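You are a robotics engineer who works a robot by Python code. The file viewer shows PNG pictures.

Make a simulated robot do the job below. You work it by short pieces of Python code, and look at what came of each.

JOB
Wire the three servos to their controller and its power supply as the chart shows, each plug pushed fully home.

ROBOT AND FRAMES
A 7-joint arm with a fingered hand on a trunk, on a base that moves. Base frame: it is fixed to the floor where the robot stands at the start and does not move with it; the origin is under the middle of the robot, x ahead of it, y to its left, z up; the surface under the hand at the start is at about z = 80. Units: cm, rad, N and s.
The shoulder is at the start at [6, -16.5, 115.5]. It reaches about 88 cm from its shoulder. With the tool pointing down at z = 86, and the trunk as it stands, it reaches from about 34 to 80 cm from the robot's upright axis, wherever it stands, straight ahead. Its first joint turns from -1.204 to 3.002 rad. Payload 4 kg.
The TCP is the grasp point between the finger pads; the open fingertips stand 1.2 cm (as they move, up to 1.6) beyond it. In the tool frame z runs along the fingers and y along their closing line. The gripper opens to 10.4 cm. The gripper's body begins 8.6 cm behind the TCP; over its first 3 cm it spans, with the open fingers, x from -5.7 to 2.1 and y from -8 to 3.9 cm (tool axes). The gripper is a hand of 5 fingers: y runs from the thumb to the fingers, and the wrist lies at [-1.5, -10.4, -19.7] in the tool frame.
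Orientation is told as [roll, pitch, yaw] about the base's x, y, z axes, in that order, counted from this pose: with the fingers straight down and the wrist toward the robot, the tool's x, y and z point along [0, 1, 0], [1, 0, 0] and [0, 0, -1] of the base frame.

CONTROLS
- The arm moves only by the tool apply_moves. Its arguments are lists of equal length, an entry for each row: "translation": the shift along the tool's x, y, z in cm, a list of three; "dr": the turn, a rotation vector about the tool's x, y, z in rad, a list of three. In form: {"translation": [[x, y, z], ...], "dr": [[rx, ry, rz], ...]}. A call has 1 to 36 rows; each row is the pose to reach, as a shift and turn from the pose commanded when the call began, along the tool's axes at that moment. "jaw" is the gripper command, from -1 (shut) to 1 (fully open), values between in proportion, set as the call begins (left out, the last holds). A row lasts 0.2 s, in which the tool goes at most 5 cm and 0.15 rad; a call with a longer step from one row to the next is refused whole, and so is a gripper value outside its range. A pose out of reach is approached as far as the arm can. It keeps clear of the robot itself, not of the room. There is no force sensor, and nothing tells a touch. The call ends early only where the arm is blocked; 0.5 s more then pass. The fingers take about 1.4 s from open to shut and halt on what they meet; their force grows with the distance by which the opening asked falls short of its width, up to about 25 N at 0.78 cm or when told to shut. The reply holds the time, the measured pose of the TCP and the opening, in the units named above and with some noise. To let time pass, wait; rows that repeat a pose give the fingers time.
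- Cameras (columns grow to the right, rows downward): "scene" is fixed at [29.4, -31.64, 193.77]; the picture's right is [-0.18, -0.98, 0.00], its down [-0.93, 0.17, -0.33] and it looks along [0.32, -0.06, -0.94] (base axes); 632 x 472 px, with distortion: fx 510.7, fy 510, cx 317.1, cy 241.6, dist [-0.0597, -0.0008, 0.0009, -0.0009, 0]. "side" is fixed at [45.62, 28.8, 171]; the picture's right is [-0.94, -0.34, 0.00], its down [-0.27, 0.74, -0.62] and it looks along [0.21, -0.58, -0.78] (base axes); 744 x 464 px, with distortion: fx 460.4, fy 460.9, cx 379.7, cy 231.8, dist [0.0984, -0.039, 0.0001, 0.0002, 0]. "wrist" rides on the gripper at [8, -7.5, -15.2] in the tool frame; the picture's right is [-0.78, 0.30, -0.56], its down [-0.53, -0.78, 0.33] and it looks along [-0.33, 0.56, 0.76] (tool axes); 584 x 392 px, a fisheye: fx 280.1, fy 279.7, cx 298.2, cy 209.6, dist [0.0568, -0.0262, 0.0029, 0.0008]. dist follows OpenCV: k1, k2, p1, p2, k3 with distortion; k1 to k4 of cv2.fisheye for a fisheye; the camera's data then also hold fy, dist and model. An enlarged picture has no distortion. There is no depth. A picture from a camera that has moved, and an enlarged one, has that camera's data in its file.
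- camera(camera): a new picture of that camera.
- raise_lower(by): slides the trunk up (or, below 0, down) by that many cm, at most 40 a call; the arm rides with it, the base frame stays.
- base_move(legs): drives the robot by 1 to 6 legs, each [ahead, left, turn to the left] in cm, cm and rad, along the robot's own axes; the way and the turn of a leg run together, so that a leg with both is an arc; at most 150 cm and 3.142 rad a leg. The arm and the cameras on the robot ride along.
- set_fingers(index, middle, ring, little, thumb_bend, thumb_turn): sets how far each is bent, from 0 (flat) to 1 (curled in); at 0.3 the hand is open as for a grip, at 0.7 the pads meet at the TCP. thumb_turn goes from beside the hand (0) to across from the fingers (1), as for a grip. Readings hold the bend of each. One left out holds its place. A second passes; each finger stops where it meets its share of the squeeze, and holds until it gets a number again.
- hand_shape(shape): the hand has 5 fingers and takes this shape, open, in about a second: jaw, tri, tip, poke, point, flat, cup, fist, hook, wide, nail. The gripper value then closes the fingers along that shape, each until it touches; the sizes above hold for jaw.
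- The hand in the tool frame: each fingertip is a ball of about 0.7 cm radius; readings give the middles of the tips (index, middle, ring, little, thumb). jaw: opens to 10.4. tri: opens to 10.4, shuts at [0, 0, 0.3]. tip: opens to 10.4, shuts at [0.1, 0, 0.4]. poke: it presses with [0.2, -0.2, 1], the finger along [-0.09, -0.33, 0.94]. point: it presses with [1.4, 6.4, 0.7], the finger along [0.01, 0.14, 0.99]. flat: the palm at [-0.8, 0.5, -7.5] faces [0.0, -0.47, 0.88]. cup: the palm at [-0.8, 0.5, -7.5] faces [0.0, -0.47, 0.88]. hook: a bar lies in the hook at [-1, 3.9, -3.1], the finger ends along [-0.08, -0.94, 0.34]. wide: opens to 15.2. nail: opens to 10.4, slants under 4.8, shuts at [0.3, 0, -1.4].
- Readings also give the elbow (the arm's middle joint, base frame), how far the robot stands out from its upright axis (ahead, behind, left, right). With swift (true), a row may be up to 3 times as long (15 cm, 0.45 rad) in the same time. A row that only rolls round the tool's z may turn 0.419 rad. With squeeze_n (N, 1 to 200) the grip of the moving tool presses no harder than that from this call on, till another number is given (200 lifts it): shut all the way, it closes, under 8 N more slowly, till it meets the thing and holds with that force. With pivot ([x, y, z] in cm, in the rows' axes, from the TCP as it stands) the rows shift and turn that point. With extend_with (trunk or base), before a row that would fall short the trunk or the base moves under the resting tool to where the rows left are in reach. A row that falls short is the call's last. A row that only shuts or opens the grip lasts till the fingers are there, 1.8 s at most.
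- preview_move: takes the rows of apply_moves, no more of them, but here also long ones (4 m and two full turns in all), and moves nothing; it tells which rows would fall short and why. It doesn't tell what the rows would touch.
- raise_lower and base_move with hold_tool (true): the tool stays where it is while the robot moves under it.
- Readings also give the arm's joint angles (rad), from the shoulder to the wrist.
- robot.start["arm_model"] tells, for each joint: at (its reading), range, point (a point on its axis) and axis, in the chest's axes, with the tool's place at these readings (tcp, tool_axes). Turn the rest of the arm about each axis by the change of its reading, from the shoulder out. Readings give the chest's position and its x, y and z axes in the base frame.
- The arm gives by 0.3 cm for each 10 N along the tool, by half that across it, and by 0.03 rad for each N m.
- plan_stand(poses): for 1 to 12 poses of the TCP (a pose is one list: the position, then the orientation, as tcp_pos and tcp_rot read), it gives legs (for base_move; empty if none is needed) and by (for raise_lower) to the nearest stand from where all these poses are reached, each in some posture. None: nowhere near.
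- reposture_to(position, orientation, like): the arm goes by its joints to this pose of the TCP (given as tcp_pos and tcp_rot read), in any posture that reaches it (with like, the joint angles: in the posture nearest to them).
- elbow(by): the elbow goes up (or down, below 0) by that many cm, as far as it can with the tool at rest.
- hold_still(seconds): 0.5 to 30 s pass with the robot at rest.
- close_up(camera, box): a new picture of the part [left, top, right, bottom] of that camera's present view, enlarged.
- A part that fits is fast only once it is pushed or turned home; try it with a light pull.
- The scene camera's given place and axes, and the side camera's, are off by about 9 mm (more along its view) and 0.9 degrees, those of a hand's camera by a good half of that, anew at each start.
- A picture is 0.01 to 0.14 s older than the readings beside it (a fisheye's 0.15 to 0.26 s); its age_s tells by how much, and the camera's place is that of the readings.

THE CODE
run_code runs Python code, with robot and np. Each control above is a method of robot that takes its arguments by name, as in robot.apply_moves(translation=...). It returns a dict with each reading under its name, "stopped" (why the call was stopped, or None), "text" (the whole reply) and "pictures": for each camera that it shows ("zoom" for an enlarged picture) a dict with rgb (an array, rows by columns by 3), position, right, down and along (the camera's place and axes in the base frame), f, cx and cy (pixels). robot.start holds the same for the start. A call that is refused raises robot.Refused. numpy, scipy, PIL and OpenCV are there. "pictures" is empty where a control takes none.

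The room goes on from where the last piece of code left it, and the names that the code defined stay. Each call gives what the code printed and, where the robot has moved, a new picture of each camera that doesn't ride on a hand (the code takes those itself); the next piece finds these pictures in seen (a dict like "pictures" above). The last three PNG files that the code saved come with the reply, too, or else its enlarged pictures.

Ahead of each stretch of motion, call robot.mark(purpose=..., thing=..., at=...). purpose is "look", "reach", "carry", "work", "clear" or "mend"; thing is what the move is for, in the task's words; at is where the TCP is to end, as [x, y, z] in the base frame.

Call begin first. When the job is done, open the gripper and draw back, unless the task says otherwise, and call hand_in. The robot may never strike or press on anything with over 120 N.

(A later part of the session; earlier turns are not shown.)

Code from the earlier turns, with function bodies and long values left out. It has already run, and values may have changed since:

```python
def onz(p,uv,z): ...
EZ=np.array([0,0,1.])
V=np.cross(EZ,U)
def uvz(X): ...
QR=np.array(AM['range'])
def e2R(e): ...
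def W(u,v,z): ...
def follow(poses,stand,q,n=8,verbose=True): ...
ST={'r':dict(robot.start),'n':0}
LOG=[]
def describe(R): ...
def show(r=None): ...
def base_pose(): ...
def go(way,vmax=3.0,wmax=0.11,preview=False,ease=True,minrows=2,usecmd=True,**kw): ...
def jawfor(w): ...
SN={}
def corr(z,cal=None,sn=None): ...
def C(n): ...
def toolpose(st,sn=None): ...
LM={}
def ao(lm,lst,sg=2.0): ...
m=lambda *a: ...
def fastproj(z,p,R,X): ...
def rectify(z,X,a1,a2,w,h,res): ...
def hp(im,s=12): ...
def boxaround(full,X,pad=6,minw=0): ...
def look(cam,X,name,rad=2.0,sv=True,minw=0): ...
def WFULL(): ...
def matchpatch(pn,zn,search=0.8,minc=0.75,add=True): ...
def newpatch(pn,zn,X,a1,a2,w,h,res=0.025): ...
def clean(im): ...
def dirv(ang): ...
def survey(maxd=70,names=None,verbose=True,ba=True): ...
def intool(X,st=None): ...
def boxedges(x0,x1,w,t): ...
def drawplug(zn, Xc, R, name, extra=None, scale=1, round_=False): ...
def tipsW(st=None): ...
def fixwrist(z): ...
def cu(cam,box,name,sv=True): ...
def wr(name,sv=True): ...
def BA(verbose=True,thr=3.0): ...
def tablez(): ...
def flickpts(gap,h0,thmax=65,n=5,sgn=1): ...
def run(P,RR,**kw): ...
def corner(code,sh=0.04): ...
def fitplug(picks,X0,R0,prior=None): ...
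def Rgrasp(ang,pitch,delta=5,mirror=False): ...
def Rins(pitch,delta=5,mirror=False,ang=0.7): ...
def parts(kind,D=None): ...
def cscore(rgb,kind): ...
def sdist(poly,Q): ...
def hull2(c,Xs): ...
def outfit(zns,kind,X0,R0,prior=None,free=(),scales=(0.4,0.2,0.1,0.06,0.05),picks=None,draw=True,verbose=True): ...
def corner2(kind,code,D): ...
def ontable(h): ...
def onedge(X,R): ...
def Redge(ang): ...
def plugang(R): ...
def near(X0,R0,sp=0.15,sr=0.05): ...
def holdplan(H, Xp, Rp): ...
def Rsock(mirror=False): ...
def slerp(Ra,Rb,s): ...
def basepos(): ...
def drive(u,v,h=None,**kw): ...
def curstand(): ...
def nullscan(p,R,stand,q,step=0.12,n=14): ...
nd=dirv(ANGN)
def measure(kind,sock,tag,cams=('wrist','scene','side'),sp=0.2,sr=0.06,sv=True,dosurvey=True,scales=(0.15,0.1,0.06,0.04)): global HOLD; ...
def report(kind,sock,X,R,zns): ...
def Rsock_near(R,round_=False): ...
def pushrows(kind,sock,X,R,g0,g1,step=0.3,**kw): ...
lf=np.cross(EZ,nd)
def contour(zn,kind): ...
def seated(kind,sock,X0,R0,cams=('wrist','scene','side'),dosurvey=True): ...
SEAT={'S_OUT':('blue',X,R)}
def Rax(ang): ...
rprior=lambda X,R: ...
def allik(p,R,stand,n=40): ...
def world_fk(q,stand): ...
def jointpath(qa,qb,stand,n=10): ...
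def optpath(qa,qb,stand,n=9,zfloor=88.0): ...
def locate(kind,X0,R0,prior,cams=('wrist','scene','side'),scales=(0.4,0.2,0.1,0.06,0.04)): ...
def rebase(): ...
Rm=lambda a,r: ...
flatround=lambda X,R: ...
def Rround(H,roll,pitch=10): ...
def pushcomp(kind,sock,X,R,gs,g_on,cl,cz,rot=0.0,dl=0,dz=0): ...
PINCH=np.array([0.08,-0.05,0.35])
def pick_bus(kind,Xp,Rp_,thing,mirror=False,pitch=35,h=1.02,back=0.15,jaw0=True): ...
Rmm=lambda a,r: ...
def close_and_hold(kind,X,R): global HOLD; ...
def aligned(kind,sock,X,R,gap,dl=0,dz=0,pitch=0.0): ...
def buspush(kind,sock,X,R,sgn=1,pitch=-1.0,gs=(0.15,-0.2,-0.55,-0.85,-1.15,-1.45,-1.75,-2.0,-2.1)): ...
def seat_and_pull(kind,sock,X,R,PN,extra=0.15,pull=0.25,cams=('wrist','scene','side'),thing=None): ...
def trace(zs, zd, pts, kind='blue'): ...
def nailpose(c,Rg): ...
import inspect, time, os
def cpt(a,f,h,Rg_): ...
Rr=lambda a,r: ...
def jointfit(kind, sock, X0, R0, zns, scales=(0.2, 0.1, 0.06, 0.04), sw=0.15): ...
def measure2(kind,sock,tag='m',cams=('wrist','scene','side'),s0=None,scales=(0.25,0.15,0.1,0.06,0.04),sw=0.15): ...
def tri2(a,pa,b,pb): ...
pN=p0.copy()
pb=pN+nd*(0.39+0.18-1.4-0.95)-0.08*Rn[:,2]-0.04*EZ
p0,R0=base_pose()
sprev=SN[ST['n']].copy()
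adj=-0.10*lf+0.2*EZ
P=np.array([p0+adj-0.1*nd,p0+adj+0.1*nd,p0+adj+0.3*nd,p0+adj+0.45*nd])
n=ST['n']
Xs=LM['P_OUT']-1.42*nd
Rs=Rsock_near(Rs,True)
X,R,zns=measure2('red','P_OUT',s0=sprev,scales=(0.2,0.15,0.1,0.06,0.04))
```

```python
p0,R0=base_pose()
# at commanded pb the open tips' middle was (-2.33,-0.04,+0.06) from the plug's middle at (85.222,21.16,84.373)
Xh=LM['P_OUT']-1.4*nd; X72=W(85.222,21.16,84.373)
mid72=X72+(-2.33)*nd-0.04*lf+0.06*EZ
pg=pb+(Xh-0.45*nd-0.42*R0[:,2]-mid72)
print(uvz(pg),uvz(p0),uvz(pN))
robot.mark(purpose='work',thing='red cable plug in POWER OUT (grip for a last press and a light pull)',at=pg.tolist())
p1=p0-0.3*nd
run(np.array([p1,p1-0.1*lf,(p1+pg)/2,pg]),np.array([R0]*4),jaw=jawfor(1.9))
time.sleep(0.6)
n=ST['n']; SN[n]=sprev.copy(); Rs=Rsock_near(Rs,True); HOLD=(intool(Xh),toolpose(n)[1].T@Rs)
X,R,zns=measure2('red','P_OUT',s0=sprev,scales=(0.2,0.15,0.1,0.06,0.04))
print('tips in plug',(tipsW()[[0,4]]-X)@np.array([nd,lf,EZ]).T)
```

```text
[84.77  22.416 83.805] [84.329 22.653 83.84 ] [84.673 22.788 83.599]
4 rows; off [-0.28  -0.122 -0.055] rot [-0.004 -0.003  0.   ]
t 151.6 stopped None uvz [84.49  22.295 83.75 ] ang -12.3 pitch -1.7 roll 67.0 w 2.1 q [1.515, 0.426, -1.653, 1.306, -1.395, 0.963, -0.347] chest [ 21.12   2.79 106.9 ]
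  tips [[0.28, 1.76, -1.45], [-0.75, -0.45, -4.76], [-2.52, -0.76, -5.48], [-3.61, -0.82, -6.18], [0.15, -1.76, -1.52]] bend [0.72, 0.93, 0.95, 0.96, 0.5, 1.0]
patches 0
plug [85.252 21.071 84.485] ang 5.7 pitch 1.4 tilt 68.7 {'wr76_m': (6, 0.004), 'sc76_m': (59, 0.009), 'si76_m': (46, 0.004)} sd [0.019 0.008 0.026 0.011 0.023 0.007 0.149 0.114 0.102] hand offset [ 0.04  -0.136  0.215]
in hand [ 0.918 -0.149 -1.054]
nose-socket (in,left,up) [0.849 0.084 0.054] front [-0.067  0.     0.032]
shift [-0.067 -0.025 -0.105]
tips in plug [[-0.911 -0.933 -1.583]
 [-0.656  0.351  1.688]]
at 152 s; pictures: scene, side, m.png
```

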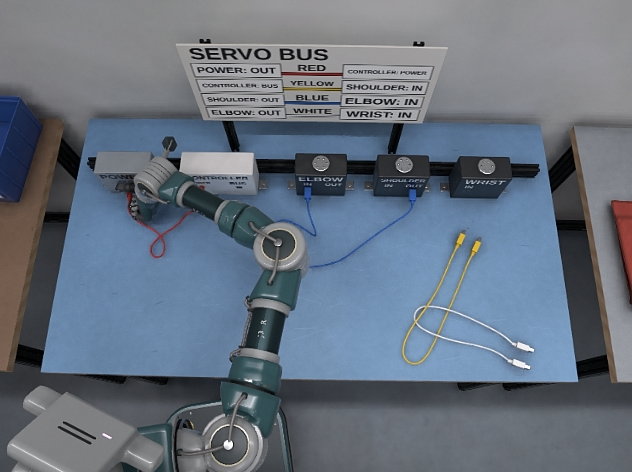

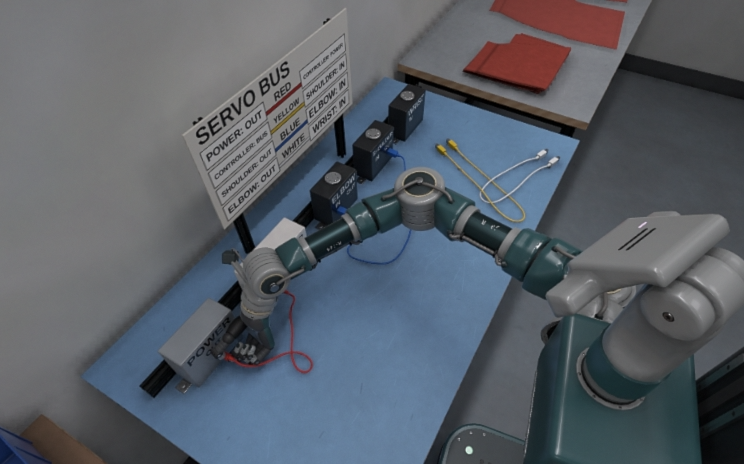

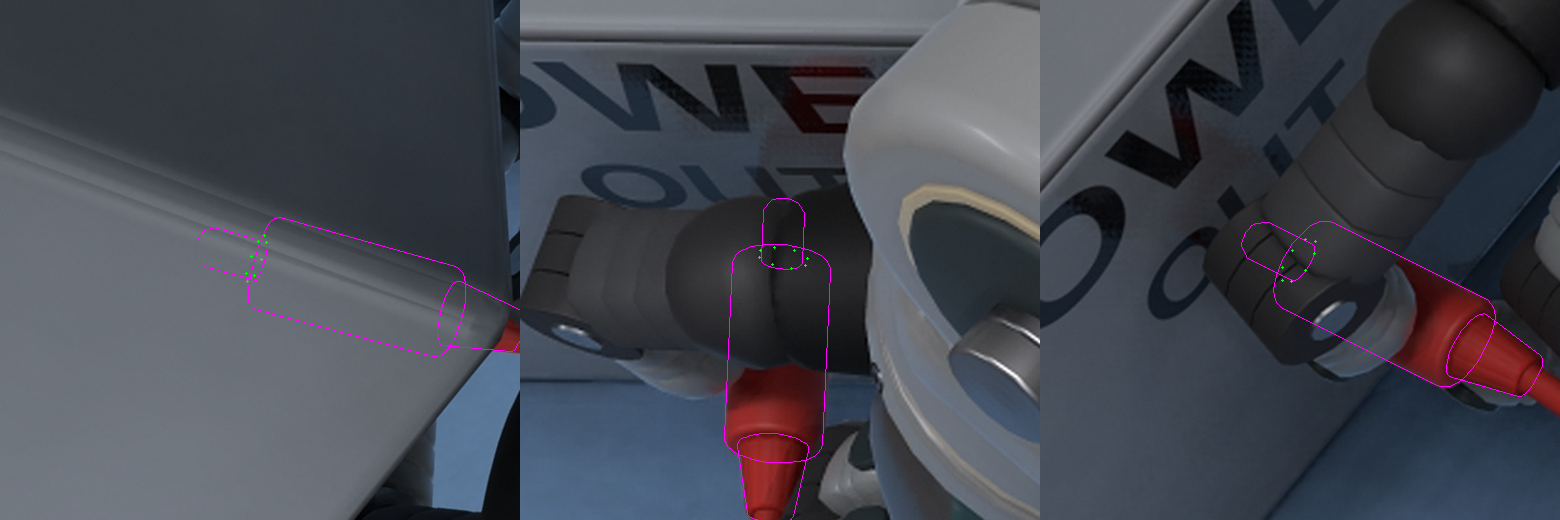

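```python
p0,R0=base_pose(); sprev=SN[ST['n']].copy(); pG=p0.copy()
run(np.array([p0]),np.array([R0]),jaw=-1,squeeze_n=16)
adj=0.05*lf
run(np.array([p0+adj+0.2*nd,p0+adj+0.42*nd]),np.array([R0]*2))
time.sleep(0.3)
n=ST['n']; SN[n]=sprev.copy(); HOLD=(intool(Xh),toolpose(n)[1].T@Rs)
X,R,zns=measure2('red','P_OUT',cams=('scene','side'),s0=sprev,scales=(0.2,0.15,0.1,0.06,0.04))
print('tips in plug',(tipsW()[[0,4]]-X)@np.array([nd,lf,EZ]).T)
```

```text
1 rows; off [-0.288  0.02  -0.065] rot [-0.004 -0.003  0.002]
t 152.7 stopped None uvz [84.482 22.436 83.74 ] ang -12.1 pitch -1.7 roll 67.0 w 0.86 q [1.515, 0.426, -1.653, 1.307, -1.396, 0.962, -0.347] chest [ 21.11    2.839 106.9  ]
  tips [[0.4, 0.88, -1.42], [-0.79, -0.25, -5.02], [-2.43, -0.68, -5.84], [-3.64, -0.77, -6.42], [0.38, -1.27, -1.57]] bend [0.75, 0.95, 0.97, 0.97, 0.5, 1.0]
2 rows; off [-0.478 -0.009  0.005] rot [-0.005 -0.002  0.001]
t 153.5 stopped None uvz [84.712 22.461 83.81 ] ang -12.2 pitch -1.7 roll 67.0 w 0.67 q [1.511, 0.419, -1.651, 1.29, -1.389, 0.967, -0.358] chest [ 21.051   2.879 106.86 ]
  tips [[0.4, 0.88, -1.42], [-0.79, -0.34, -5.74], [-2.44, -0.74, -6.32], [-3.57, -0.67, -6.93], [0.15, -1.22, -1.58]] bend [0.75, 0.99, 1.0, 1.0, 0.5, 1.0]
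patches 0
plug [85.259 21.078 84.422] ang 4.9 pitch 1.0 tilt 68.7 {'sc78_m': (35, 0.005), 'si78_m': (25, 0.006)} sd [0.019 0.013 0.049 0.011 0.029 0.008 0.15  0.15  0.15 ] hand offset [ 0.04  -0.136  0.215]
in hand [ 0.743  0.049 -1.189]
nose-socket (in,left,up) [ 0.859  0.06  -0.023] front [-0.059 -0.012 -0.039]
shift [-0.025  0.111 -0.093]
tips in plug [[-0.472 -0.446 -0.664]
 [-0.51   0.253  1.338]]
at 154 s; pictures: scene, side, m.png
```

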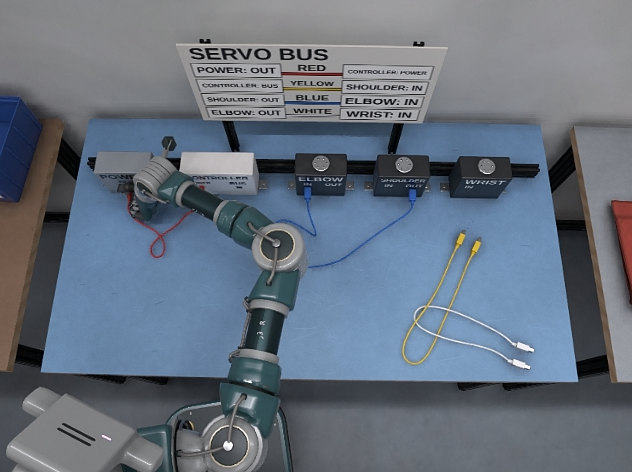

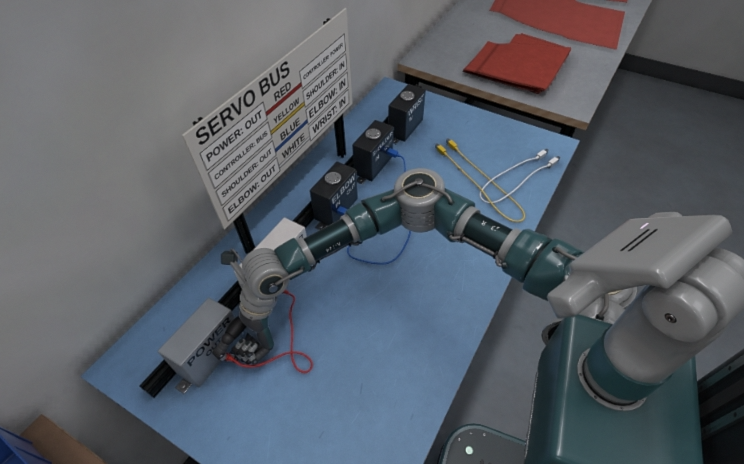

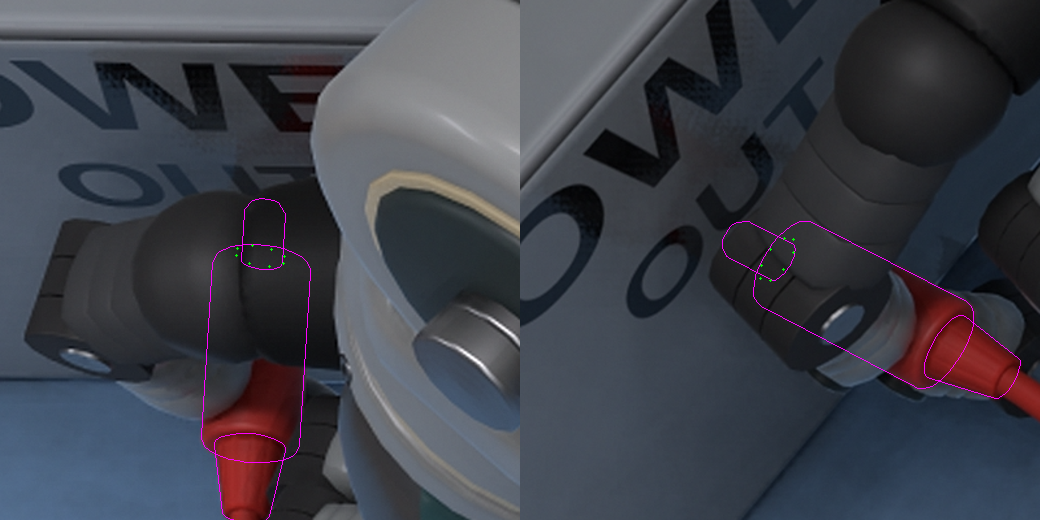

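```python
p0,R0=base_pose()
adj=0.22*lf+0.03*EZ
run(np.array([p0+0.6*adj+0.08*nd,p0+adj+0.16*nd]),np.array([R0]*2))
time.sleep(0.3)
n=ST['n']; SN[n]=sprev.copy(); HOLD=(intool(Xh),toolpose(n)[1].T@Rs)
X,R,zns=measure2('red','P_OUT',cams=('scene','side'),s0=sprev,scales=(0.2,0.15,0.1,0.06,0.04))
print('tips in plug',(tipsW()[[0,4]]-X)@np.array([nd,lf,EZ]).T)
```

```text
2 rows; off [-0.581  0.005 -0.095] rot [-0.005 -0.002  0.   ]
t 154.2 stopped None uvz [84.767 22.696 83.74 ] ang -12.3 pitch -1.7 roll 67.0 w 0.67 q [1.51, 0.41, -1.649, 1.276, -1.389, 0.967, -0.361] chest [ 21.016   2.851 106.87 ]
  tips [[0.4, 0.88, -1.42], [-0.82, -0.21, -5.71], [-2.47, -0.44, -6.51], [-3.67, -0.57, -7.02], [0.15, -1.22, -1.58]] bend [0.75, 1.0, 1.0, 1.0, 0.5, 1.0]
patches 0
plug [85.344 21.215 84.368] ang 0.6 pitch 1.4 tilt 68.7 {'sc79_m': (44, 0.006), 'si79_m': (41, 0.005)} sd [0.016 0.011 0.041 0.011 0.023 0.007 0.15  0.15  0.15 ] hand offset [ 0.04  -0.136  0.215]
in hand [ 0.794  0.067 -1.278]
nose-socket (in,left,up) [ 0.951  0.02  -0.06 ] front [ 0.032  0.019 -0.083]
shift [0.032 0.1   0.067]
tips in plug [[-0.502 -0.347 -0.68 ]
 [-0.539  0.352  1.322]]
at 154 s; pictures: scene, side, m.png
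```

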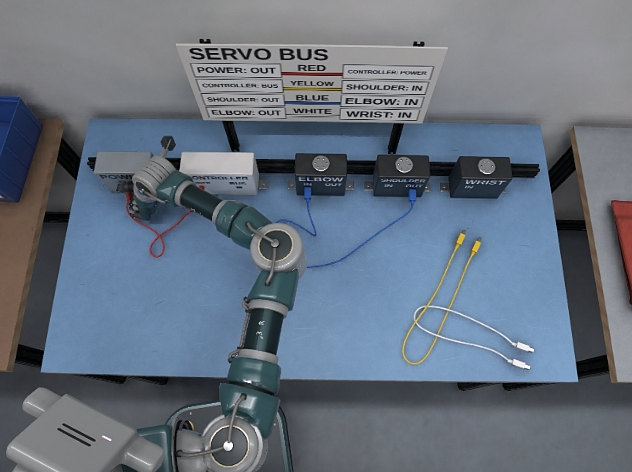

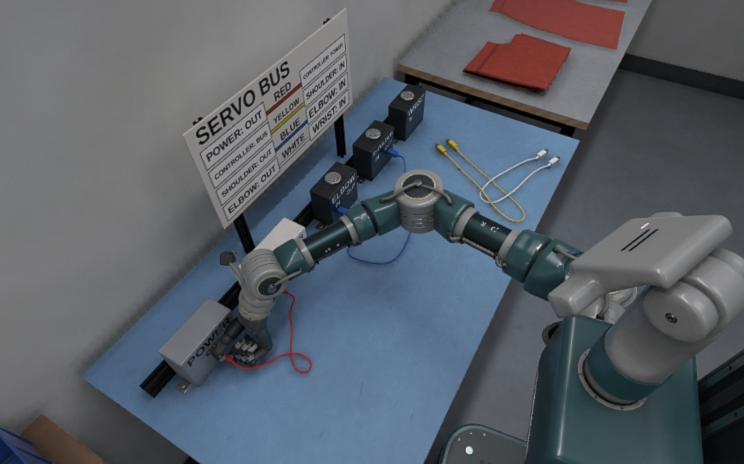

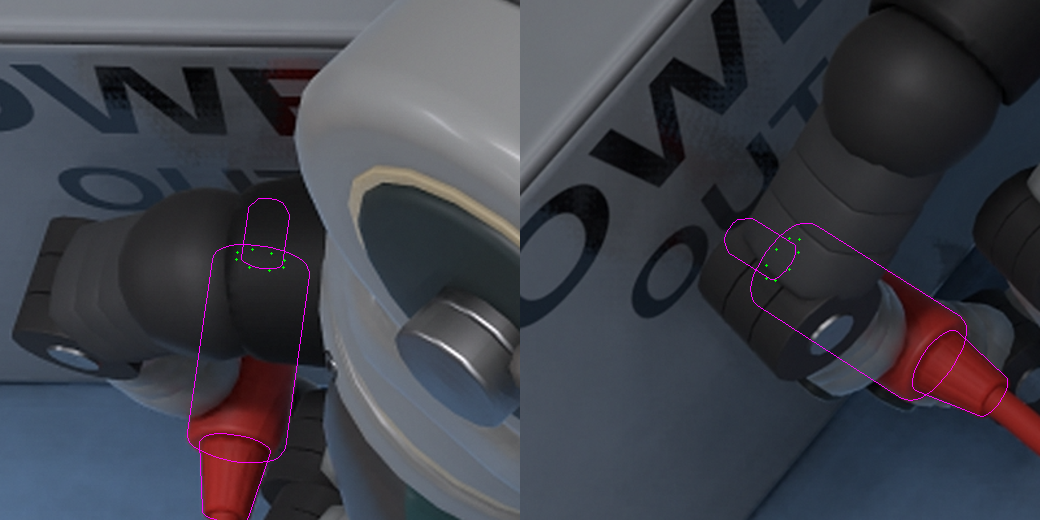

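```python
p0,R0=base_pose()
robot.mark(purpose='work',thing='red cable plug in POWER OUT (light pull to check it)',at=(p0-0.58*nd).tolist())
run(np.array([p0+0.08*nd+0.05*EZ,p0-0.3*nd+0.04*EZ,p0-0.6*nd+0.02*EZ-0.03*lf]),np.array([R0]*3))
time.sleep(0.3)
n=ST['n']; SN[n]=sprev.copy(); HOLD=(intool(Xh),toolpose(n)[1].T@Rs)
X,R,zns=measure2('red','P_OUT',cams=('scene','side'),s0=sprev,scales=(0.2,0.15,0.1,0.06,0.04))
print('tips in plug',(tipsW()[[0,4]]-X)@np.array([nd,lf,EZ]).T)
```

```text
3 rows; off [-0.066 -0.099 -0.125] rot [-0.003 -0.005 -0.002]
t 155.2 stopped None uvz [84.683 22.557 83.73 ] ang -12.4 pitch -1.6 roll 67.2 w 0.69 q [1.515, 0.419, -1.651, 1.299, -1.396, 0.962, -0.346] chest [ 21.124   2.924 106.91 ]
  tips [[0.4, 0.88, -1.42], [-0.82, -0.21, -5.71], [-2.51, -0.48, -6.58], [-3.7, -0.56, -7.16], [0.27, -1.26, -1.55]] bend [0.75, 1.0, 1.0, 1.0, 0.5, 1.0]
patches 0
plug [85.355 21.175 84.443] ang 2.1 pitch -0.3 tilt 68.7 {'sc80_m': (38, 0.005), 'si80_m': (27, 0.004)} sd [0.02  0.012 0.052 0.011 0.029 0.008 0.15  0.15  0.15 ] hand offset [ 0.04  -0.136  0.215]
in hand [ 0.868 -0.063 -1.202]
nose-socket (in,left,up) [ 0.963  0.04  -0.053] front [ 0.043  0.014 -0.049]
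shift [0.049 0.044 0.003]
tips in plug [[-0.604 -0.444 -0.77 ]
 [-0.516  0.265  1.255]]
at 155 s; pictures: scene, side, m.png
```

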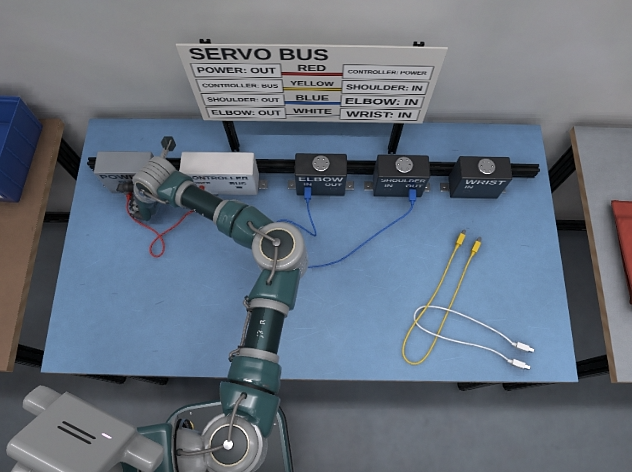

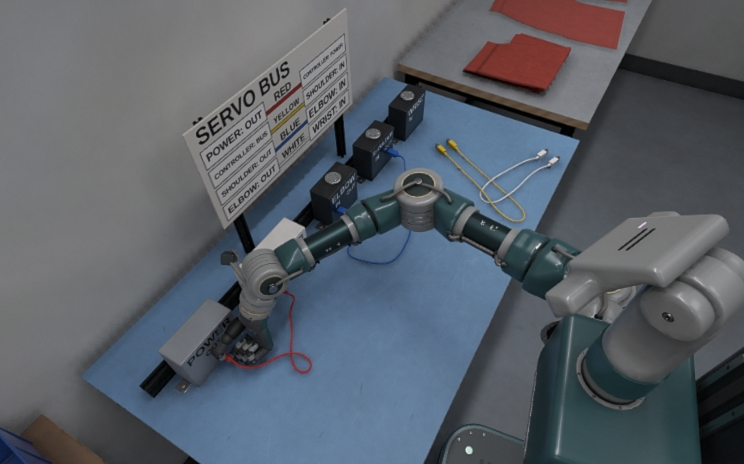

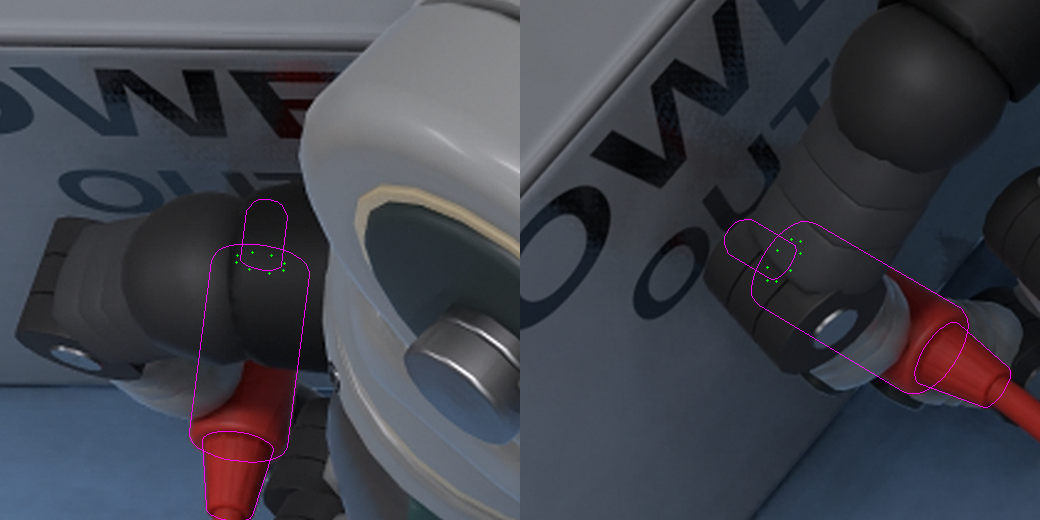

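```python
SEAT['P_OUT']=('red',X,R)
PLUG={}
for nm,kind,X0,a0 in (('y1','yellow',W(76.3,-58.3,80.83),-28),('y2','yellow',W(74.7,-61.9,80.83),-28)):
    X,R=locate(kind,X0,Redge(a0),onedge,cams=('scene','side'),scales=(0.6,0.4,0.2,0.1,0.06,0.04)); PLUG[nm]=(kind,X,R); os.replace('fit.png',nm+'.png')
look('scene',W(60,-57,80.3),'s_right',24)
```

```text
plug [ 76.287 -58.424  80.783] ang -26.6 pitch -0.2 wide tilt 90.0 {'sc80_loc': (153, 0.005), 'si80_loc': (145, 0.006)} sd [0.008 0.011 0.012 0.008 0.009 0.004] {}
plug [ 74.495 -62.022  80.779] ang -27.1 pitch -0.3 wide tilt 89.7 {'sc80_loc': (211, 0.005), 'si80_loc': (143, 0.005)} sd [0.009 0.01  0.011 0.008 0.008 0.004] {}
at 155 s; pictures: y1.png, y2.png, s_right.png
```

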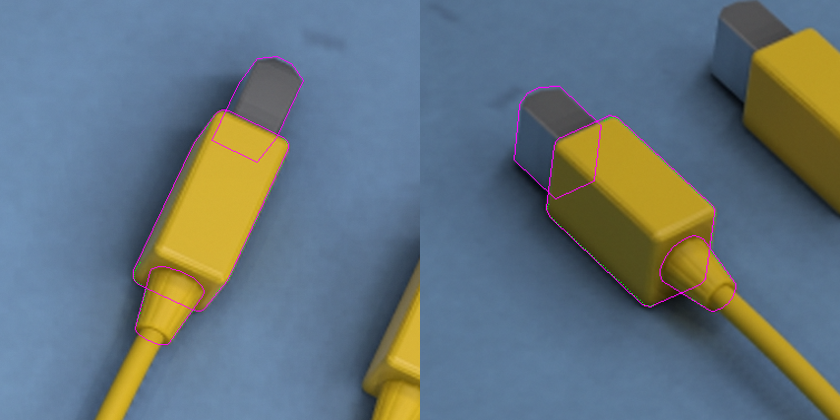

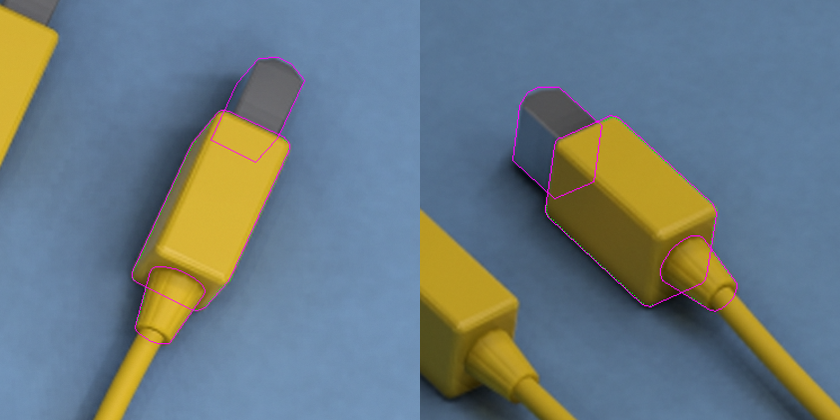

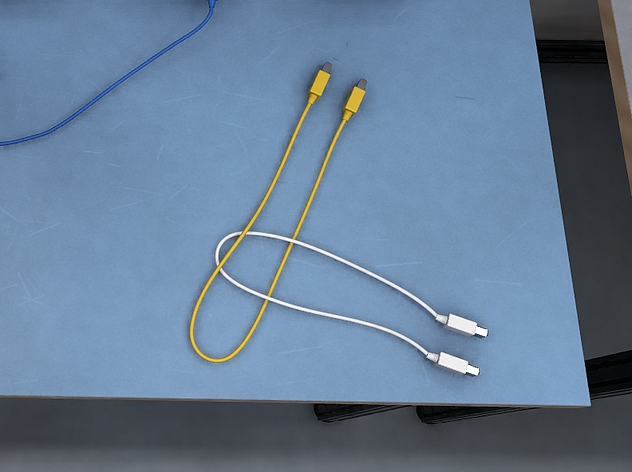

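```python
for nm,q in (('w1',(460,324)),('w2',(453,362))):
    X0=onz(C('s_right'),q,81.3); X0[2]=80.83
    X,R=locate('white',X0,Redge(-109),onedge,cams=('scene','side'),scales=(0.6,0.4,0.2,0.1,0.06,0.04)); PLUG[nm]=('white',X,R); os.replace('fit.png',nm+'.png')
print(curstand(),basepos(),QR)
Hn=None
for i,l in enumerate(LOG): pass
print(SEAT.keys())
```

```text
plug [ 51.083 -70.746  80.844] ang -108.8 pitch 0.1 wide tilt 90.2 {'sc80_loc': (255, 0.006), 'si80_loc': (126, 0.01)} sd [0.008 0.02  0.024 0.013 0.009 0.005] {}
plug [ 47.317 -69.472  80.832] ang -109.0 pitch -0.1 wide tilt 90.1 {'sc80_loc': (247, 0.006), 'si80_loc': (130, 0.01)} sd [0.007 0.02  0.024 0.013 0.008 0.005] {}
(np.float64(21.124141686236293), np.float64(2.9236343854548665), np.float64(106.91), np.float64(0.18923827745415325)) [20.87  -1.28  -0.006] [[-1.152  2.967]
 [-0.401  2.566]
 [-2.566  2.566]
 [ 0.035  2.513]
 [-2.862  2.862]
 [-2.007  2.007]
 [-3.002  3.002]]
dict_keys(['S_OUT', 'C_POW', 'E_IN', 'P_OUT'])
at 155 s; pictures: w1.png, w2.png
```

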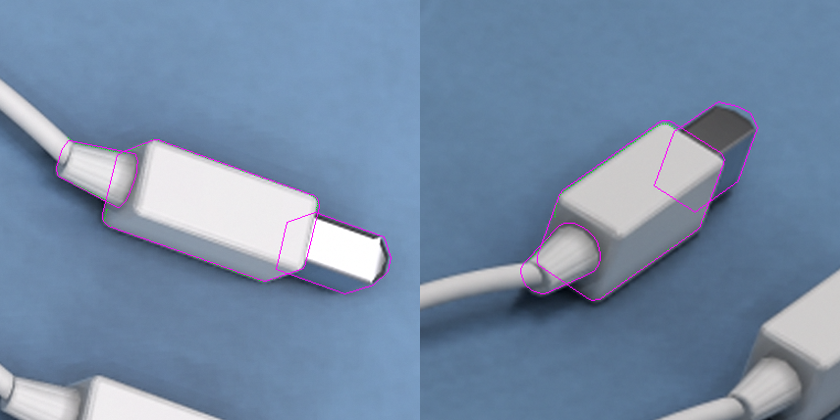

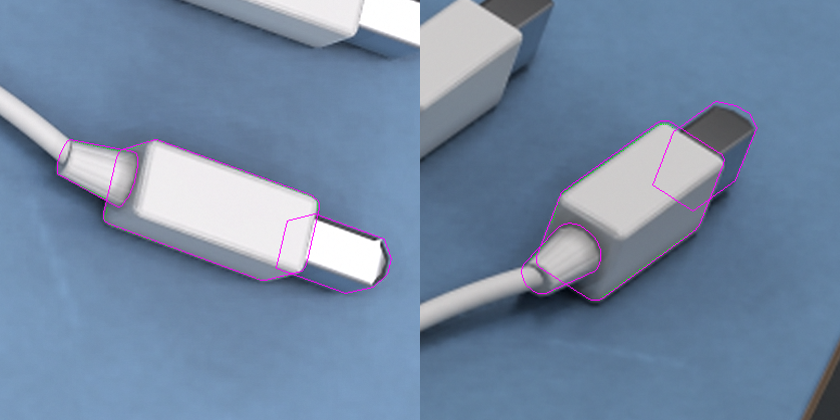

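```python
for i,l in enumerate(LOG[:60]):
    print(i,l['t'],uvz(l['tcp_pos']).round(0),describe(e2R(l['tcp_rot'])),l['joint angles'],uvz(l['chest position']).round(0))
```

```text
0 0.0 [ 46.  -5. 115.] ang 101.2 pitch -0.1 roll 0.1 [1.524, 0.833, -0.78, 2.197, -1.822, 2.012, -2.018] [  0.  -0. 116.]
1 0.9 [ 46.  -5. 115.] ang 101.2 pitch 0.1 roll 0.1 [1.524, 0.833, -0.78, 2.197, -1.82, 2.011, -2.016] [  0.  -0. 116.]
2 4.5 [53. 11. 95.] ang 123.7 pitch 8.0 roll -0.0 [1.234, 0.639, -1.21, 1.916, -2.166, 1.265, -2.271] [  0.  -0. 116.]
3 6.1 [53. 11. 84.] ang 124.4 pitch 4.1 roll 0.2 [1.079, 0.628, -1.333, 1.85, -2.396, 1.119, -2.267] [  0.  -0. 116.]
4 7.4 [53. 11. 81.] ang 124.5 pitch 4.2 roll -0.1 [1.037, 0.621, -1.354, 1.819, -2.445, 1.068, -2.262] [  0.  -0. 116.]
5 9.0 [52. 10. 82.] ang 124.4 pitch 4.2 roll -0.0 [1.033, 0.667, -1.351, 1.904, -2.452, 1.1, -2.232] [  0.  -0. 116.]
6 10.7 [50.  9. 83.] ang 124.5 pitch 4.2 roll -0.1 [1.018, 0.714, -1.351, 1.983, -2.471, 1.119, -2.203] [  0.  -0. 116.]
7 11.9 [52. 10. 83.] ang 125.5 pitch 4.1 roll -0.1 [1.045, 0.672, -1.351, 1.897, -2.426, 1.086, -2.264] [  0.  -0. 116.]
8 14.1 [54.  8. 86.] ang 125.8 pitch 35.1 roll -4.4 [0.935, 0.853, -1.196, 1.752, -1.772, 0.62, -2.613] [  0.  -0. 116.]
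9 15.0 [54.  8. 86.] ang 125.8 pitch 35.1 roll -4.4 [0.935, 0.853, -1.196, 1.752, -1.772, 0.62, -2.613] [  0.  -0. 116.]
10 21.9 [53. 10. 81.] ang 128.3 pitch 35.0 roll -4.2 [0.883, 0.768, -1.232, 1.677, -1.792, 0.567, -2.679] [  0.  -0. 116.]
11 23.2 [53. 10. 81.] ang 128.2 pitch 35.1 roll -4.0 [0.883, 0.768, -1.234, 1.677, -1.791, 0.569, -2.681] [  0.  -0. 116.]
12 27.4 [ 52. -25.  91.] ang 70.2 pitch 34.9 roll -4.2 [0.73, 1.766, -1.204, 2.201, -2.742, 0.449, -1.073] [  0.  -0. 116.]
13 30.8 [ 50. -38.  86.] ang -11.4 pitch 27.7 roll 55.5 [-0.672, 2.185, -0.696, 1.649, -2.11, -0.747, -0.188] [  0.  -0. 116.]
14 33.2 [ 71. -49.  87.] ang -11.5 pitch 27.7 roll 55.5 [-0.668, 2.185, -0.7, 1.651, -2.108, -0.745, -0.192] [ 21. -12. 116.]
15 35.3 [ 70. -49.  87.] ang -11.5 pitch 27.7 roll 55.5 [-0.494, 2.419, -0.892, 1.742, -2.129, -0.888, -0.059] [ 21. -12. 107.]
16 37.9 [ 82. -47.  85.] ang -35.3 pitch -1.1 roll 86.2 [-0.834, 2.307, -0.496, 1.34, -2.232, -1.072, 0.846] [ 21. -12. 106.]
17 39.8 [ 84. -47.  85.] ang -32.9 pitch 0.3 roll 87.7 [-0.923, 2.292, -0.419, 1.23, -2.241, -1.121, 0.853] [ 21. -12. 106.]
18 41.7 [ 85. -47.  84.] ang -32.9 pitch 1.1 roll 86.9 [-0.972, 2.306, -0.384, 1.175, -2.236, -1.121, 0.876] [ 21. -12. 106.]
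19 42.5 [ 85. -47.  84.] ang -33.0 pitch 1.0 roll 86.9 [-0.986, 2.309, -0.377, 1.161, -2.234, -1.124, 0.885] [ 21. -12. 106.]
20 43.2 [ 85. -47.  84.] ang -33.0 pitch 1.3 roll 86.9 [-0.953, 2.304, -0.394, 1.201, -2.232, -1.107, 0.862] [ 21. -12. 106.]
21 44.7 [ 85. -47.  84.] ang -33.0 pitch 1.2 roll 87.0 [-0.951, 2.306, -0.394, 1.204, -2.232, -1.107, 0.86] [ 21. -12. 106.]
22 46.4 [ 85. -47.  85.] ang -33.1 pitch 1.3 roll 86.9 [-0.935, 2.306, -0.403, 1.218, -2.234, -1.101, 0.857] [ 21. -12. 106.]
23 48.0 [ 85. -47.  84.] ang -32.8 pitch 0.7 roll 87.0 [-0.991, 2.313, -0.374, 1.155, -2.236, -1.129, 0.894] [ 21. -12. 106.]
24 49.1 [ 86. -47.  85.] ang -32.9 pitch -2.4 roll 85.5 [-1.0, 2.332, -0.386, 1.134, -2.246, -1.169, 0.963] [ 21. -12. 106.]
25 49.7 [ 86. -47.  85.] ang -33.0 pitch -2.5 roll 85.5 [-0.991, 2.3, -0.337, 1.127, -2.311, -1.141, 0.99] [ 21. -12. 106.]
26 50.9 [ 86. -47.  85.] ang -33.1 pitch -2.1 roll 85.9 [-0.963, 2.29, -0.353, 1.157, -2.309, -1.129, 0.967] [ 21. -12. 106.]
27 51.6 [ 85. -47.  85.] ang -32.9 pitch -2.1 roll 86.0 [-0.97, 2.29, -0.349, 1.15, -2.311, -1.136, 0.969] [ 21. -11. 106.]
28 54.5 [ 76. -39.  95.] ang -72.6 pitch -9.9 roll 80.1 [0.019, 2.32, -0.644, 2.234, -1.267, -0.236, 0.309] [ 21. -11. 106.]
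29 58.0 [ 70. -28.  96.] ang -96.2 pitch -16.1 roll 48.5 [1.388, 1.351, -1.018, 2.224, -1.501, 1.546, 1.211] [ 21. -12. 106.]
30 61.4 [ 61. -16.  85.] ang -110.9 pitch 35.0 roll 0.2 [1.578, 0.562, -1.772, 1.604, -0.88, 1.88, 1.85] [ 21. -11. 106.]
31 62.7 [ 60. -18.  81.] ang -110.4 pitch 34.9 roll 0.3 [1.527, 0.611, -1.801, 1.653, -0.948, 1.838, 1.815] [ 21. -11. 106.]
32 63.6 [ 60. -18.  81.] ang -109.9 pitch 35.0 roll -0.5 [1.524, 0.611, -1.801, 1.644, -0.941, 1.845, 1.806] [ 21. -11. 106.]
33 64.6 [ 60. -18.  81.] ang -109.9 pitch 35.1 roll -0.2 [1.524, 0.613, -1.801, 1.649, -0.944, 1.843, 1.808] [ 21. -11. 107.]
34 67.3 [ 63. -10.  90.] ang -88.3 pitch 34.2 roll 12.0 [1.929, 0.237, -2.007, 1.646, -0.909, 1.841, 1.543] [ 21. -11. 107.]
35 71.6 [82.  3. 85.] ang -33.4 pitch 6.7 roll 79.9 [1.737, 0.613, -2.066, 1.829, -2.271, 0.536, 0.855] [ 21. -12. 107.]
36 75.3 [77. -1. 88.] ang 7.7 pitch 6.0 roll -0.0 [1.957, 0.016, -2.14, 1.306, -1.36, 1.738, -0.374] [ 21. -11. 107.]
37 77.1 [77. 13. 88.] ang 7.7 pitch 5.8 roll 0.2 [1.957, 0.017, -2.14, 1.304, -1.36, 1.738, -0.375] [ 21.   3. 107.]
38 78.0 [77. 13. 88.] ang 7.6 pitch 6.0 roll 0.1 [1.957, 0.017, -2.14, 1.304, -1.36, 1.738, -0.375] [ 21.   3. 107.]
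39 82.3 [77. 13. 83.] ang 7.5 pitch 5.8 roll 0.2 [1.873, 0.005, -2.176, 1.3, -1.405, 1.679, -0.333] [ 21.   3. 107.]
40 83.7 [77. 13. 79.] ang 7.3 pitch 10.0 roll -0.2 [1.803, 0.012, -2.169, 1.335, -1.513, 1.651, -0.225] [ 21.   3. 106.]
41 84.4 [77. 13. 79.] ang 7.3 pitch 9.9 roll -0.2 [1.801, 0.012, -2.169, 1.333, -1.513, 1.651, -0.225] [ 21.   3. 106.]
42 85.9 [77. 13. 83.] ang 7.3 pitch 9.9 roll -0.3 [1.871, 0.033, -2.133, 1.358, -1.48, 1.702, -0.253] [ 21.   3. 106.]
43 88.9 [82.  5. 84.] ang -8.7 pitch 2.3 roll 68.1 [1.649, 0.895, -1.831, 1.637, -1.255, 0.885, -0.634] [ 21.   3. 106.]
44 90.3 [84.  5. 84.] ang -8.5 pitch -0.4 roll 68.0 [1.625, 0.852, -1.805, 1.525, -1.178, 0.942, -0.707] [ 21.   3. 106.]
45 92.2 [85.  5. 84.] ang -8.8 pitch -3.5 roll 66.8 [1.607, 0.798, -1.78, 1.407, -1.112, 1.021, -0.759] [ 21.   3. 106.]
46 92.7 [85.  5. 84.] ang -8.6 pitch -3.5 roll 66.8 [1.606, 0.796, -1.778, 1.398, -1.108, 1.026, -0.766] [ 21.   3. 106.]
47 93.6 [85.  5. 84.] ang -8.9 pitch -3.2 roll 67.2 [1.611, 0.812, -1.78, 1.431, -1.122, 1.012, -0.745] [ 21.   3. 106.]
48 94.3 [85.  5. 84.] ang -8.7 pitch -3.3 roll 67.0 [1.609, 0.81, -1.778, 1.426, -1.119, 1.018, -0.75] [ 21.   3. 106.]
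49 99.0 [59. 11. 85.] ang 125.5 pitch 35.2 roll -4.4 [1.604, 1.065, -1.866, 2.403, -2.316, 0.565, -1.625] [ 21.   3. 106.]
50 99.9 [59. 11. 85.] ang 125.3 pitch 35.2 roll -4.2 [1.604, 1.066, -1.866, 2.403, -2.314, 0.565, -1.623] [ 21.   3. 106.]
51 101.9 [58. 14. 81.] ang 125.3 pitch 34.7 roll -4.2 [1.412, 0.96, -1.815, 2.381, -2.571, 0.639, -1.478] [ 21.   3. 106.]
52 103.9 [58. 14. 81.] ang 125.4 pitch 34.9 roll -4.3 [1.412, 0.96, -1.813, 2.381, -2.567, 0.637, -1.478] [ 21.   3. 106.]
53 110.1 [ 82. -22.  85.] ang -37.2 pitch 0.0 roll 84.5 [1.484, 1.517, -1.751, 1.676, -0.927, 0.681, -0.97] [ 21.   3. 107.]
54 111.2 [ 83. -22.  85.] ang -34.3 pitch 3.5 roll 83.7 [1.464, 1.478, -1.744, 1.614, -0.89, 0.677, -1.087] [ 21.   3. 107.]
55 113.4 [ 86. -22.  85.] ang -34.0 pitch 0.9 roll 84.1 [1.464, 1.403, -1.728, 1.504, -0.846, 0.749, -1.093] [ 21.   2. 107.]
56 114.8 [ 85. -22.  85.] ang -34.2 pitch 2.3 roll 84.6 [1.449, 1.428, -1.721, 1.536, -0.84, 0.71, -1.121] [ 21.   2. 107.]
57 115.5 [ 85. -22.  85.] ang -33.9 pitch 2.2 roll 84.6 [1.449, 1.426, -1.721, 1.534, -0.84, 0.714, -1.121] [ 21.   3. 107.]
58 119.7 [ 77. -29.  84.] ang -84.4 pitch 4.0 roll 0.2 [1.721, 0.922, -1.951, 1.105, -1.274, 2.018, 0.278] [ 21.   3. 107.]
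59 120.6 [ 77. -29.  84.] ang -84.2 pitch 4.0 roll 0.2 [1.721, 0.922, -1.951, 1.105, -1.276, 2.018, 0.276] [ 21.   3. 107.]
at 155 s; pictures: none, as the robot has not moved
```

```python
def graspof(nm,pitch=35,h=1.02,back=0.15):
    kind,Xp,Rp_=PLUG[nm]; a=plugang(Rp_); Rg=Rgrasp(a,pitch,5); c=Xp-back*dirv(a); c[2]=tablez()+h; pg=c-Rg@PINCH
    Rp2=Redge(a); return pg,Rg,a,(Rg.T@(Xp-pg),Rg.T@Rp2)
def insof(H,sock):
    pi,Ri=holdplan(H,LM[sock]-1.4*nd,Rsock()); return pi,Ri,pi-3.1*nd+0.4*EZ
def seq(nm,sock):
    pg,Rg,a,H=graspof(nm); pi,Ri,pre=insof(H,sock); g=uvz(pg); e=uvz(pre)
    m1=W(g[0]*0.6+0.4*(e[0]-6),g[1]*0.6+0.4*e[1],89); m2=W(e[0]-5,g[1]*0.2+0.8*e[1],89)
    return [(nm+'pre',pg-5*Rg[:,2],Rg),(nm,pg,Rg),('lift',pg+4*EZ,Rg),('m1',m1,Rmm(a*0.4,15)),('m2',m2,Rmm(0,60)),('pre',pre,Ri),(sock,pi+0.6*nd,Ri),('out',pi-3.2*Ri[:,2]-2*nd+2*EZ,Ri)]
cs=curstand(); q0=np.array(ST['r']['joint angles'])
for v in (-18,-24):
    st=(21,v,106.9,cs[3]); print('--- stand',v)
    p0,R0=base_pose(); sh=(v-cs[1])*V
    q=follow([('out',p0+sh-3.2*R0[:,2]-2*nd+2*EZ,R0),('mid',W(70,v-5,93),Rmm(-10,25))],st,q0)
    for nm,sock in (('y1','S_IN'),('y2','C_BUS'),('w1','E_OUT'),('w2','W_IN')):
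        q=follow(seq(nm,sock),st,q)
```

```text
--- stand -18
out      [ 1.44  0.53 -1.45  1.46 -1.51  1.11 -0.28] err 0.00 worst 0.00 margin 0.90 j6 elbow z 103
mid      [ 2.13  0.64 -2.04  2.18 -1.63  1.69  0.57] err 0.00 worst 0.00 margin 0.32 j6 elbow z 121
y1pre    [ 1.69  1.3  -1.94  1.97 -2.31  1.96 -0.06] err 0.00 worst 0.00 margin 0.05 j6 elbow z 108
y1       [ 1.56  1.26 -1.9   1.83 -2.36  1.84 -0.07] err 0.00 worst 0.00 margin 0.16 j6 elbow z 106
lift     [ 1.67  1.29 -1.91  1.86 -2.33  1.91 -0.13] err 0.00 worst 0.00 margin 0.10 j6 elbow z 108
m1       [ 1.56  1.41 -1.59  2.07 -2.26  1.75 -0.29] err 0.00 worst 0.00 margin 0.25 j6 elbow z 107
m2       [ 1.05  1.61 -1.07  1.96 -1.62  1.06 -0.52] err 0.00 worst 0.00 margin 0.55 j4 elbow z 108
pre      [ 0.72  1.46 -0.94  1.64 -1.    0.75 -0.97] err 0.00 worst 0.00 margin 0.87 j4 elbow z 104
S_IN     [ 0.75  1.33 -0.88  1.49 -1.08  0.85 -0.96] err 0.00 worst 0.00 margin 1.02 j4 elbow z 101
out      [ 0.63  1.51 -0.83  1.63 -0.92  0.8  -1.03] err 0.00 worst 0.00 margin 0.89 j4 elbow z 105
y2pre    [ 1.34  1.43 -1.54  1.99 -2.42  1.96 -0.18] err 0.00 worst 0.00 margin 0.04 j6 elbow z 106
y2       [ 1.42  1.37 -1.75  1.86 -2.43  1.82 -0.14] err 0.00 worst 0.00 margin 0.19 j6 elbow z 105
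lift     [ 1.52  1.4  -1.73  1.89 -2.41  1.89 -0.22] err 0.00 worst 0.00 margin 0.12 j6 elbow z 106
m1       [ 1.91  1.08 -2.    2.14 -2.05  1.83  0.12] err 0.00 worst 0.00 margin 0.17 j6 elbow z 112
m2       [ 1.57  0.93 -1.57  2.09 -1.97  1.28  0.33] err 0.00 worst 0.00 margin 0.42 j4 elbow z 107
pre      [ 1.15  0.76 -1.33  1.83 -2.14  0.79  0.36] err 0.00 worst 0.00 margin 0.69 j4 elbow z 97
C_BUS    [ 1.19  0.71 -1.35  1.68 -2.03  0.74  0.23] err 0.00 worst 0.00 margin 0.83 j5 elbow z 97
out      [ 1.15  0.84 -1.28  1.9  -2.08  0.82  0.32] err 0.00 worst 0.00 margin 0.62 j4 elbow z 98
w1pre    [ 1.03  1.59 -1.23  1.65 -1.56  2.01  0.82] err 14.42 worst 14.42 margin 0.00 j6 elbow z 107
w1       [-0.58  2.1  -0.37  1.6  -1.11  1.57  0.62] err 0.00 worst 1.48 margin 0.44 j6 elbow z 120
lift     [-0.47  2.18 -0.46  1.63 -1.06  1.6   0.57] err 0.00 worst 0.00 margin 0.39 j2 elbow z 123
m1       [-0.25  2.21 -0.1   2.35 -1.7   1.5   0.57] err 0.00 worst 0.00 margin 0.16 j4 elbow z 126
m2       [-0.4   1.96  0.17  2.08 -1.59  0.73 -0.18] err 0.00 worst 0.00 margin 0.44 j4 elbow z 118
pre      [-0.94  2.08  0.41  1.85 -0.4   0.2  -1.15] err 0.00 worst 0.00 margin 0.21 j1 elbow z 116
E_OUT    [-0.99  2.21  0.38  1.7   0.12  0.26 -1.58] err 0.00 worst 0.00 margin 0.16 j1 elbow z 117
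out      [-0.76  2.07  0.22  1.86 -0.18  0.26 -1.36] err 0.00 worst 0.00 margin 0.39 j1 elbow z 118
w2pre    [-0.37  2.19 -0.49  1.81 -1.07  1.58  0.7 ] err 0.00 worst 0.00 margin 0.37 j2 elbow z 124
w2       [-0.43  2.1  -0.52  1.75 -1.14  1.52  0.69] err 0.00 worst 0.00 margin 0.46 j2 elbow z 121
lift     [-0.32  2.19 -0.59  1.79 -1.1   1.55  0.64] err 0.00 worst 0.00 margin 0.38 j2 elbow z 124
m1       [ 0.22  2.19 -0.71  2.25 -1.89  1.34  0.25] err 0.00 worst 0.00 margin 0.27 j4 elbow z 126
m2       [ 0.63  1.77 -0.83  1.52 -1.15  0.96 -1.19] err 0.00 worst 0.00 margin 0.80 j2 elbow z 112
pre      [ 0.63  1.42 -0.77  1.02 -0.75  1.2  -1.48] err 0.00 worst 0.00 margin 0.81 j6 elbow z 103
W_IN     [ 0.9   1.29 -0.94  0.81 -0.84  1.28 -1.49] err 0.00 worst 0.00 margin 0.73 j6 elbow z 101
out      [ 0.81  1.45 -0.96  0.94 -0.7   1.28 -1.52] err 0.00 worst 0.00 margin 0.73 j6 elbow z 104
--- stand -24
out      [ 1.44  0.53 -1.45  1.46 -1.51  1.11 -0.28] err 0.00 worst 0.00 margin 0.90 j6 elbow z 103
mid      [ 2.13  0.64 -2.04  2.18 -1.63  1.69  0.57] err 0.00 worst 0.00 margin 0.32 j6 elbow z 121
y1pre    [ 1.85  1.12 -2.14  1.99 -2.13  1.98  0.14] err 0.00 worst 0.00 margin 0.03 j6 elbow z 111
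y1       [ 1.69  1.11 -2.07  1.87 -2.22  1.89  0.1 ] err 0.00 worst 0.00 margin 0.12 j6 elbow z 108
lift     [ 1.81  1.13 -2.09  1.9  -2.18  1.94  0.05] err 0.00 worst 0.00 margin 0.07 j6 elbow z 110
m1       [ 1.77  1.26 -1.83  2.11 -2.18  1.81 -0.1 ] err 0.00 worst 0.00 margin 0.19 j6 elbow z 109
m2       [ 1.21  1.5  -1.21  2.05 -1.75  1.13 -0.31] err 0.00 worst 0.00 margin 0.46 j4 elbow z 106
pre      [ 0.81  1.39 -1.01  1.75 -1.21  0.69 -0.72] err 0.00 worst 0.00 margin 0.76 j4 elbow z 102
S_IN     [ 0.83  1.27 -0.96  1.61 -1.24  0.78 -0.75] err 0.00 worst 0.00 margin 0.91 j4 elbow z 100
out      [ 0.72  1.45 -0.89  1.75 -1.12  0.74 -0.79] err 0.00 worst 0.00 margin 0.76 j4 elbow z 104
y2pre    [ 1.73  1.27 -1.98  2.04 -2.26  2.01  0.04] err 0.34 worst 0.34 margin 0.00 j6 elbow z 108
y2       [ 1.6   1.24 -1.96  1.91 -2.32  1.9   0.02] err 0.00 worst 0.00 margin 0.11 j6 elbow z 107
lift     [ 1.72  1.27 -1.97  1.95 -2.28  1.96 -0.04] err 0.00 worst 0.00 margin 0.05 j6 elbow z 108
m1       [ 1.98  0.85 -2.1   2.11 -1.91  1.79  0.29] err 0.00 worst 0.00 margin 0.22 j6 elbow z 116
m2       [ 1.63  0.75 -1.65  2.02 -1.98  1.28  0.45] err 0.00 worst 0.00 margin 0.49 j4 elbow z 108
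pre      [ 1.22  0.6  -1.41  1.74 -2.21  0.8   0.48] err 0.00 worst 0.00 margin 0.65 j5 elbow z 97
C_BUS    [ 1.25  0.56 -1.43  1.59 -2.1   0.74  0.36] err 0.00 worst 0.00 margin 0.76 j5 elbow z 98
out      [ 1.22  0.68 -1.36  1.82 -2.17  0.84  0.46] err 0.00 worst 0.00 margin 0.69 j4 elbow z 98
w1pre    [ 1.42  1.54 -1.62  1.78 -1.41  2.01  1.06] err 14.21 worst 14.21 margin 0.00 j6 elbow z 107
w1       [ 0.73  1.58 -1.07  1.75 -1.5   2.01  0.95] err 7.15 worst 7.15 margin 0.00 j6 elbow z 107
lift     [-0.47  2.2  -0.36  1.78 -1.03  1.61  0.74] err 0.00 worst 3.84 margin 0.37 j2 elbow z 124
m1       [-0.47  2.29  0.2   2.38 -1.57  1.55  0.74] err 0.00 worst 0.00 margin 0.13 j4 elbow z 126
m2       [-0.59  2.12  0.34  2.12 -1.67  0.68  0.08] err 0.00 worst 0.00 margin 0.39 j4 elbow z 121
pre      [-1.03  2.2   0.51  1.88 -0.87  0.09 -0.58] err 0.00 worst 0.00 margin 0.12 j1 elbow z 116
E_OUT    [-1.07  2.29  0.5   1.74 -0.05  0.14 -1.35] err 0.00 worst 0.00 margin 0.08 j1 elbow z 117
out      [-0.86  2.2   0.34  1.91 -0.16  0.12 -1.27] err 0.00 worst 0.00 margin 0.29 j1 elbow z 119
w2pre    [-0.4   2.2  -0.36  1.94 -1.02  1.59  0.88] err 0.00 worst 0.00 margin 0.37 j2 elbow z 124
w2       [-0.46  2.12 -0.4   1.9  -1.11  1.53  0.86] err 0.00 worst 0.00 margin 0.45 j2 elbow z 121
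lift     [-0.33  2.2  -0.47  1.93 -1.06  1.57  0.81] err 0.00 worst 0.00 margin 0.37 j2 elbow z 125
m1       [ 0.05  2.19 -0.47  2.35 -1.82  1.43  0.42] err 0.00 worst 0.00 margin 0.16 j4 elbow z 126
m2       [ 0.53  1.79 -0.73  1.7  -1.26  0.9  -0.98] err 0.00 worst 0.00 margin 0.78 j2 elbow z 113
pre      [ 0.51  1.47 -0.72  1.27 -0.75  1.02 -1.35] err 0.00 worst 0.00 margin 0.99 j6 elbow z 104
W_IN     [ 0.72  1.33 -0.8   1.1  -0.89  1.12 -1.32] err 0.00 worst 0.00 margin 0.89 j6 elbow z 101
out      [ 0.61  1.51 -0.81  1.22 -0.7   1.09 -1.4 ] err 0.00 worst 0.00 margin 0.92 j6 elbow z 105
at 155 s; pictures: none, as the robot has not moved
```

```python
pg,Rg,a,H=graspof('y1'); dv=-17.5-curstand()[1]
ppre=pg-5*Rg[:,2]; A=ppre+2.5*EZ-dv*V; print(uvz(A))
p0,R0=base_pose(); p0=p0+0.2*nd
way=[(p0-3.0*R0[:,2]-1.2*nd+0.3*EZ,R0),(W(77,12,92),Rr(-5,48)),(W(74,-14,92),Rmm(-20,12)),(A,Rg)]
follow([('w',p,R) for p,R in way],curstand(),q0)
go(way,vmax=4.2,wmax=0.13,preview=True);
```

```text
[ 73.545 -36.162  87.844]
w        [ 1.41  0.51 -1.45  1.41 -1.52  1.09 -0.32] err 0.00 worst 0.00 margin 0.91 j6 elbow z 102
w        [ 1.75  0.64 -1.64  1.75 -1.52  1.37 -0.06] err 0.00 worst 0.00 margin 0.63 j6 elbow z 112
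w        [ 2.12  0.79 -2.18  2.06 -1.73  1.85  0.39] err 0.00 worst 0.00 margin 0.16 j6 elbow z 119
w        [ 1.75  1.33 -1.93  1.98 -2.3   2.   -0.12] err 0.00 worst 0.00 margin 0.01 j6 elbow z 108
19 rows; every row is in reach
fingertips at the last pose, as now bent (base frame): [[64.1, -50.0, 89.3], [62.2, -46.7, 92.1], [60.9, -45.3, 91.8], [60.1, -44.4, 91.5], [65.3, -48.1, 89.2]]
at 155 s; pictures: scene, side
```

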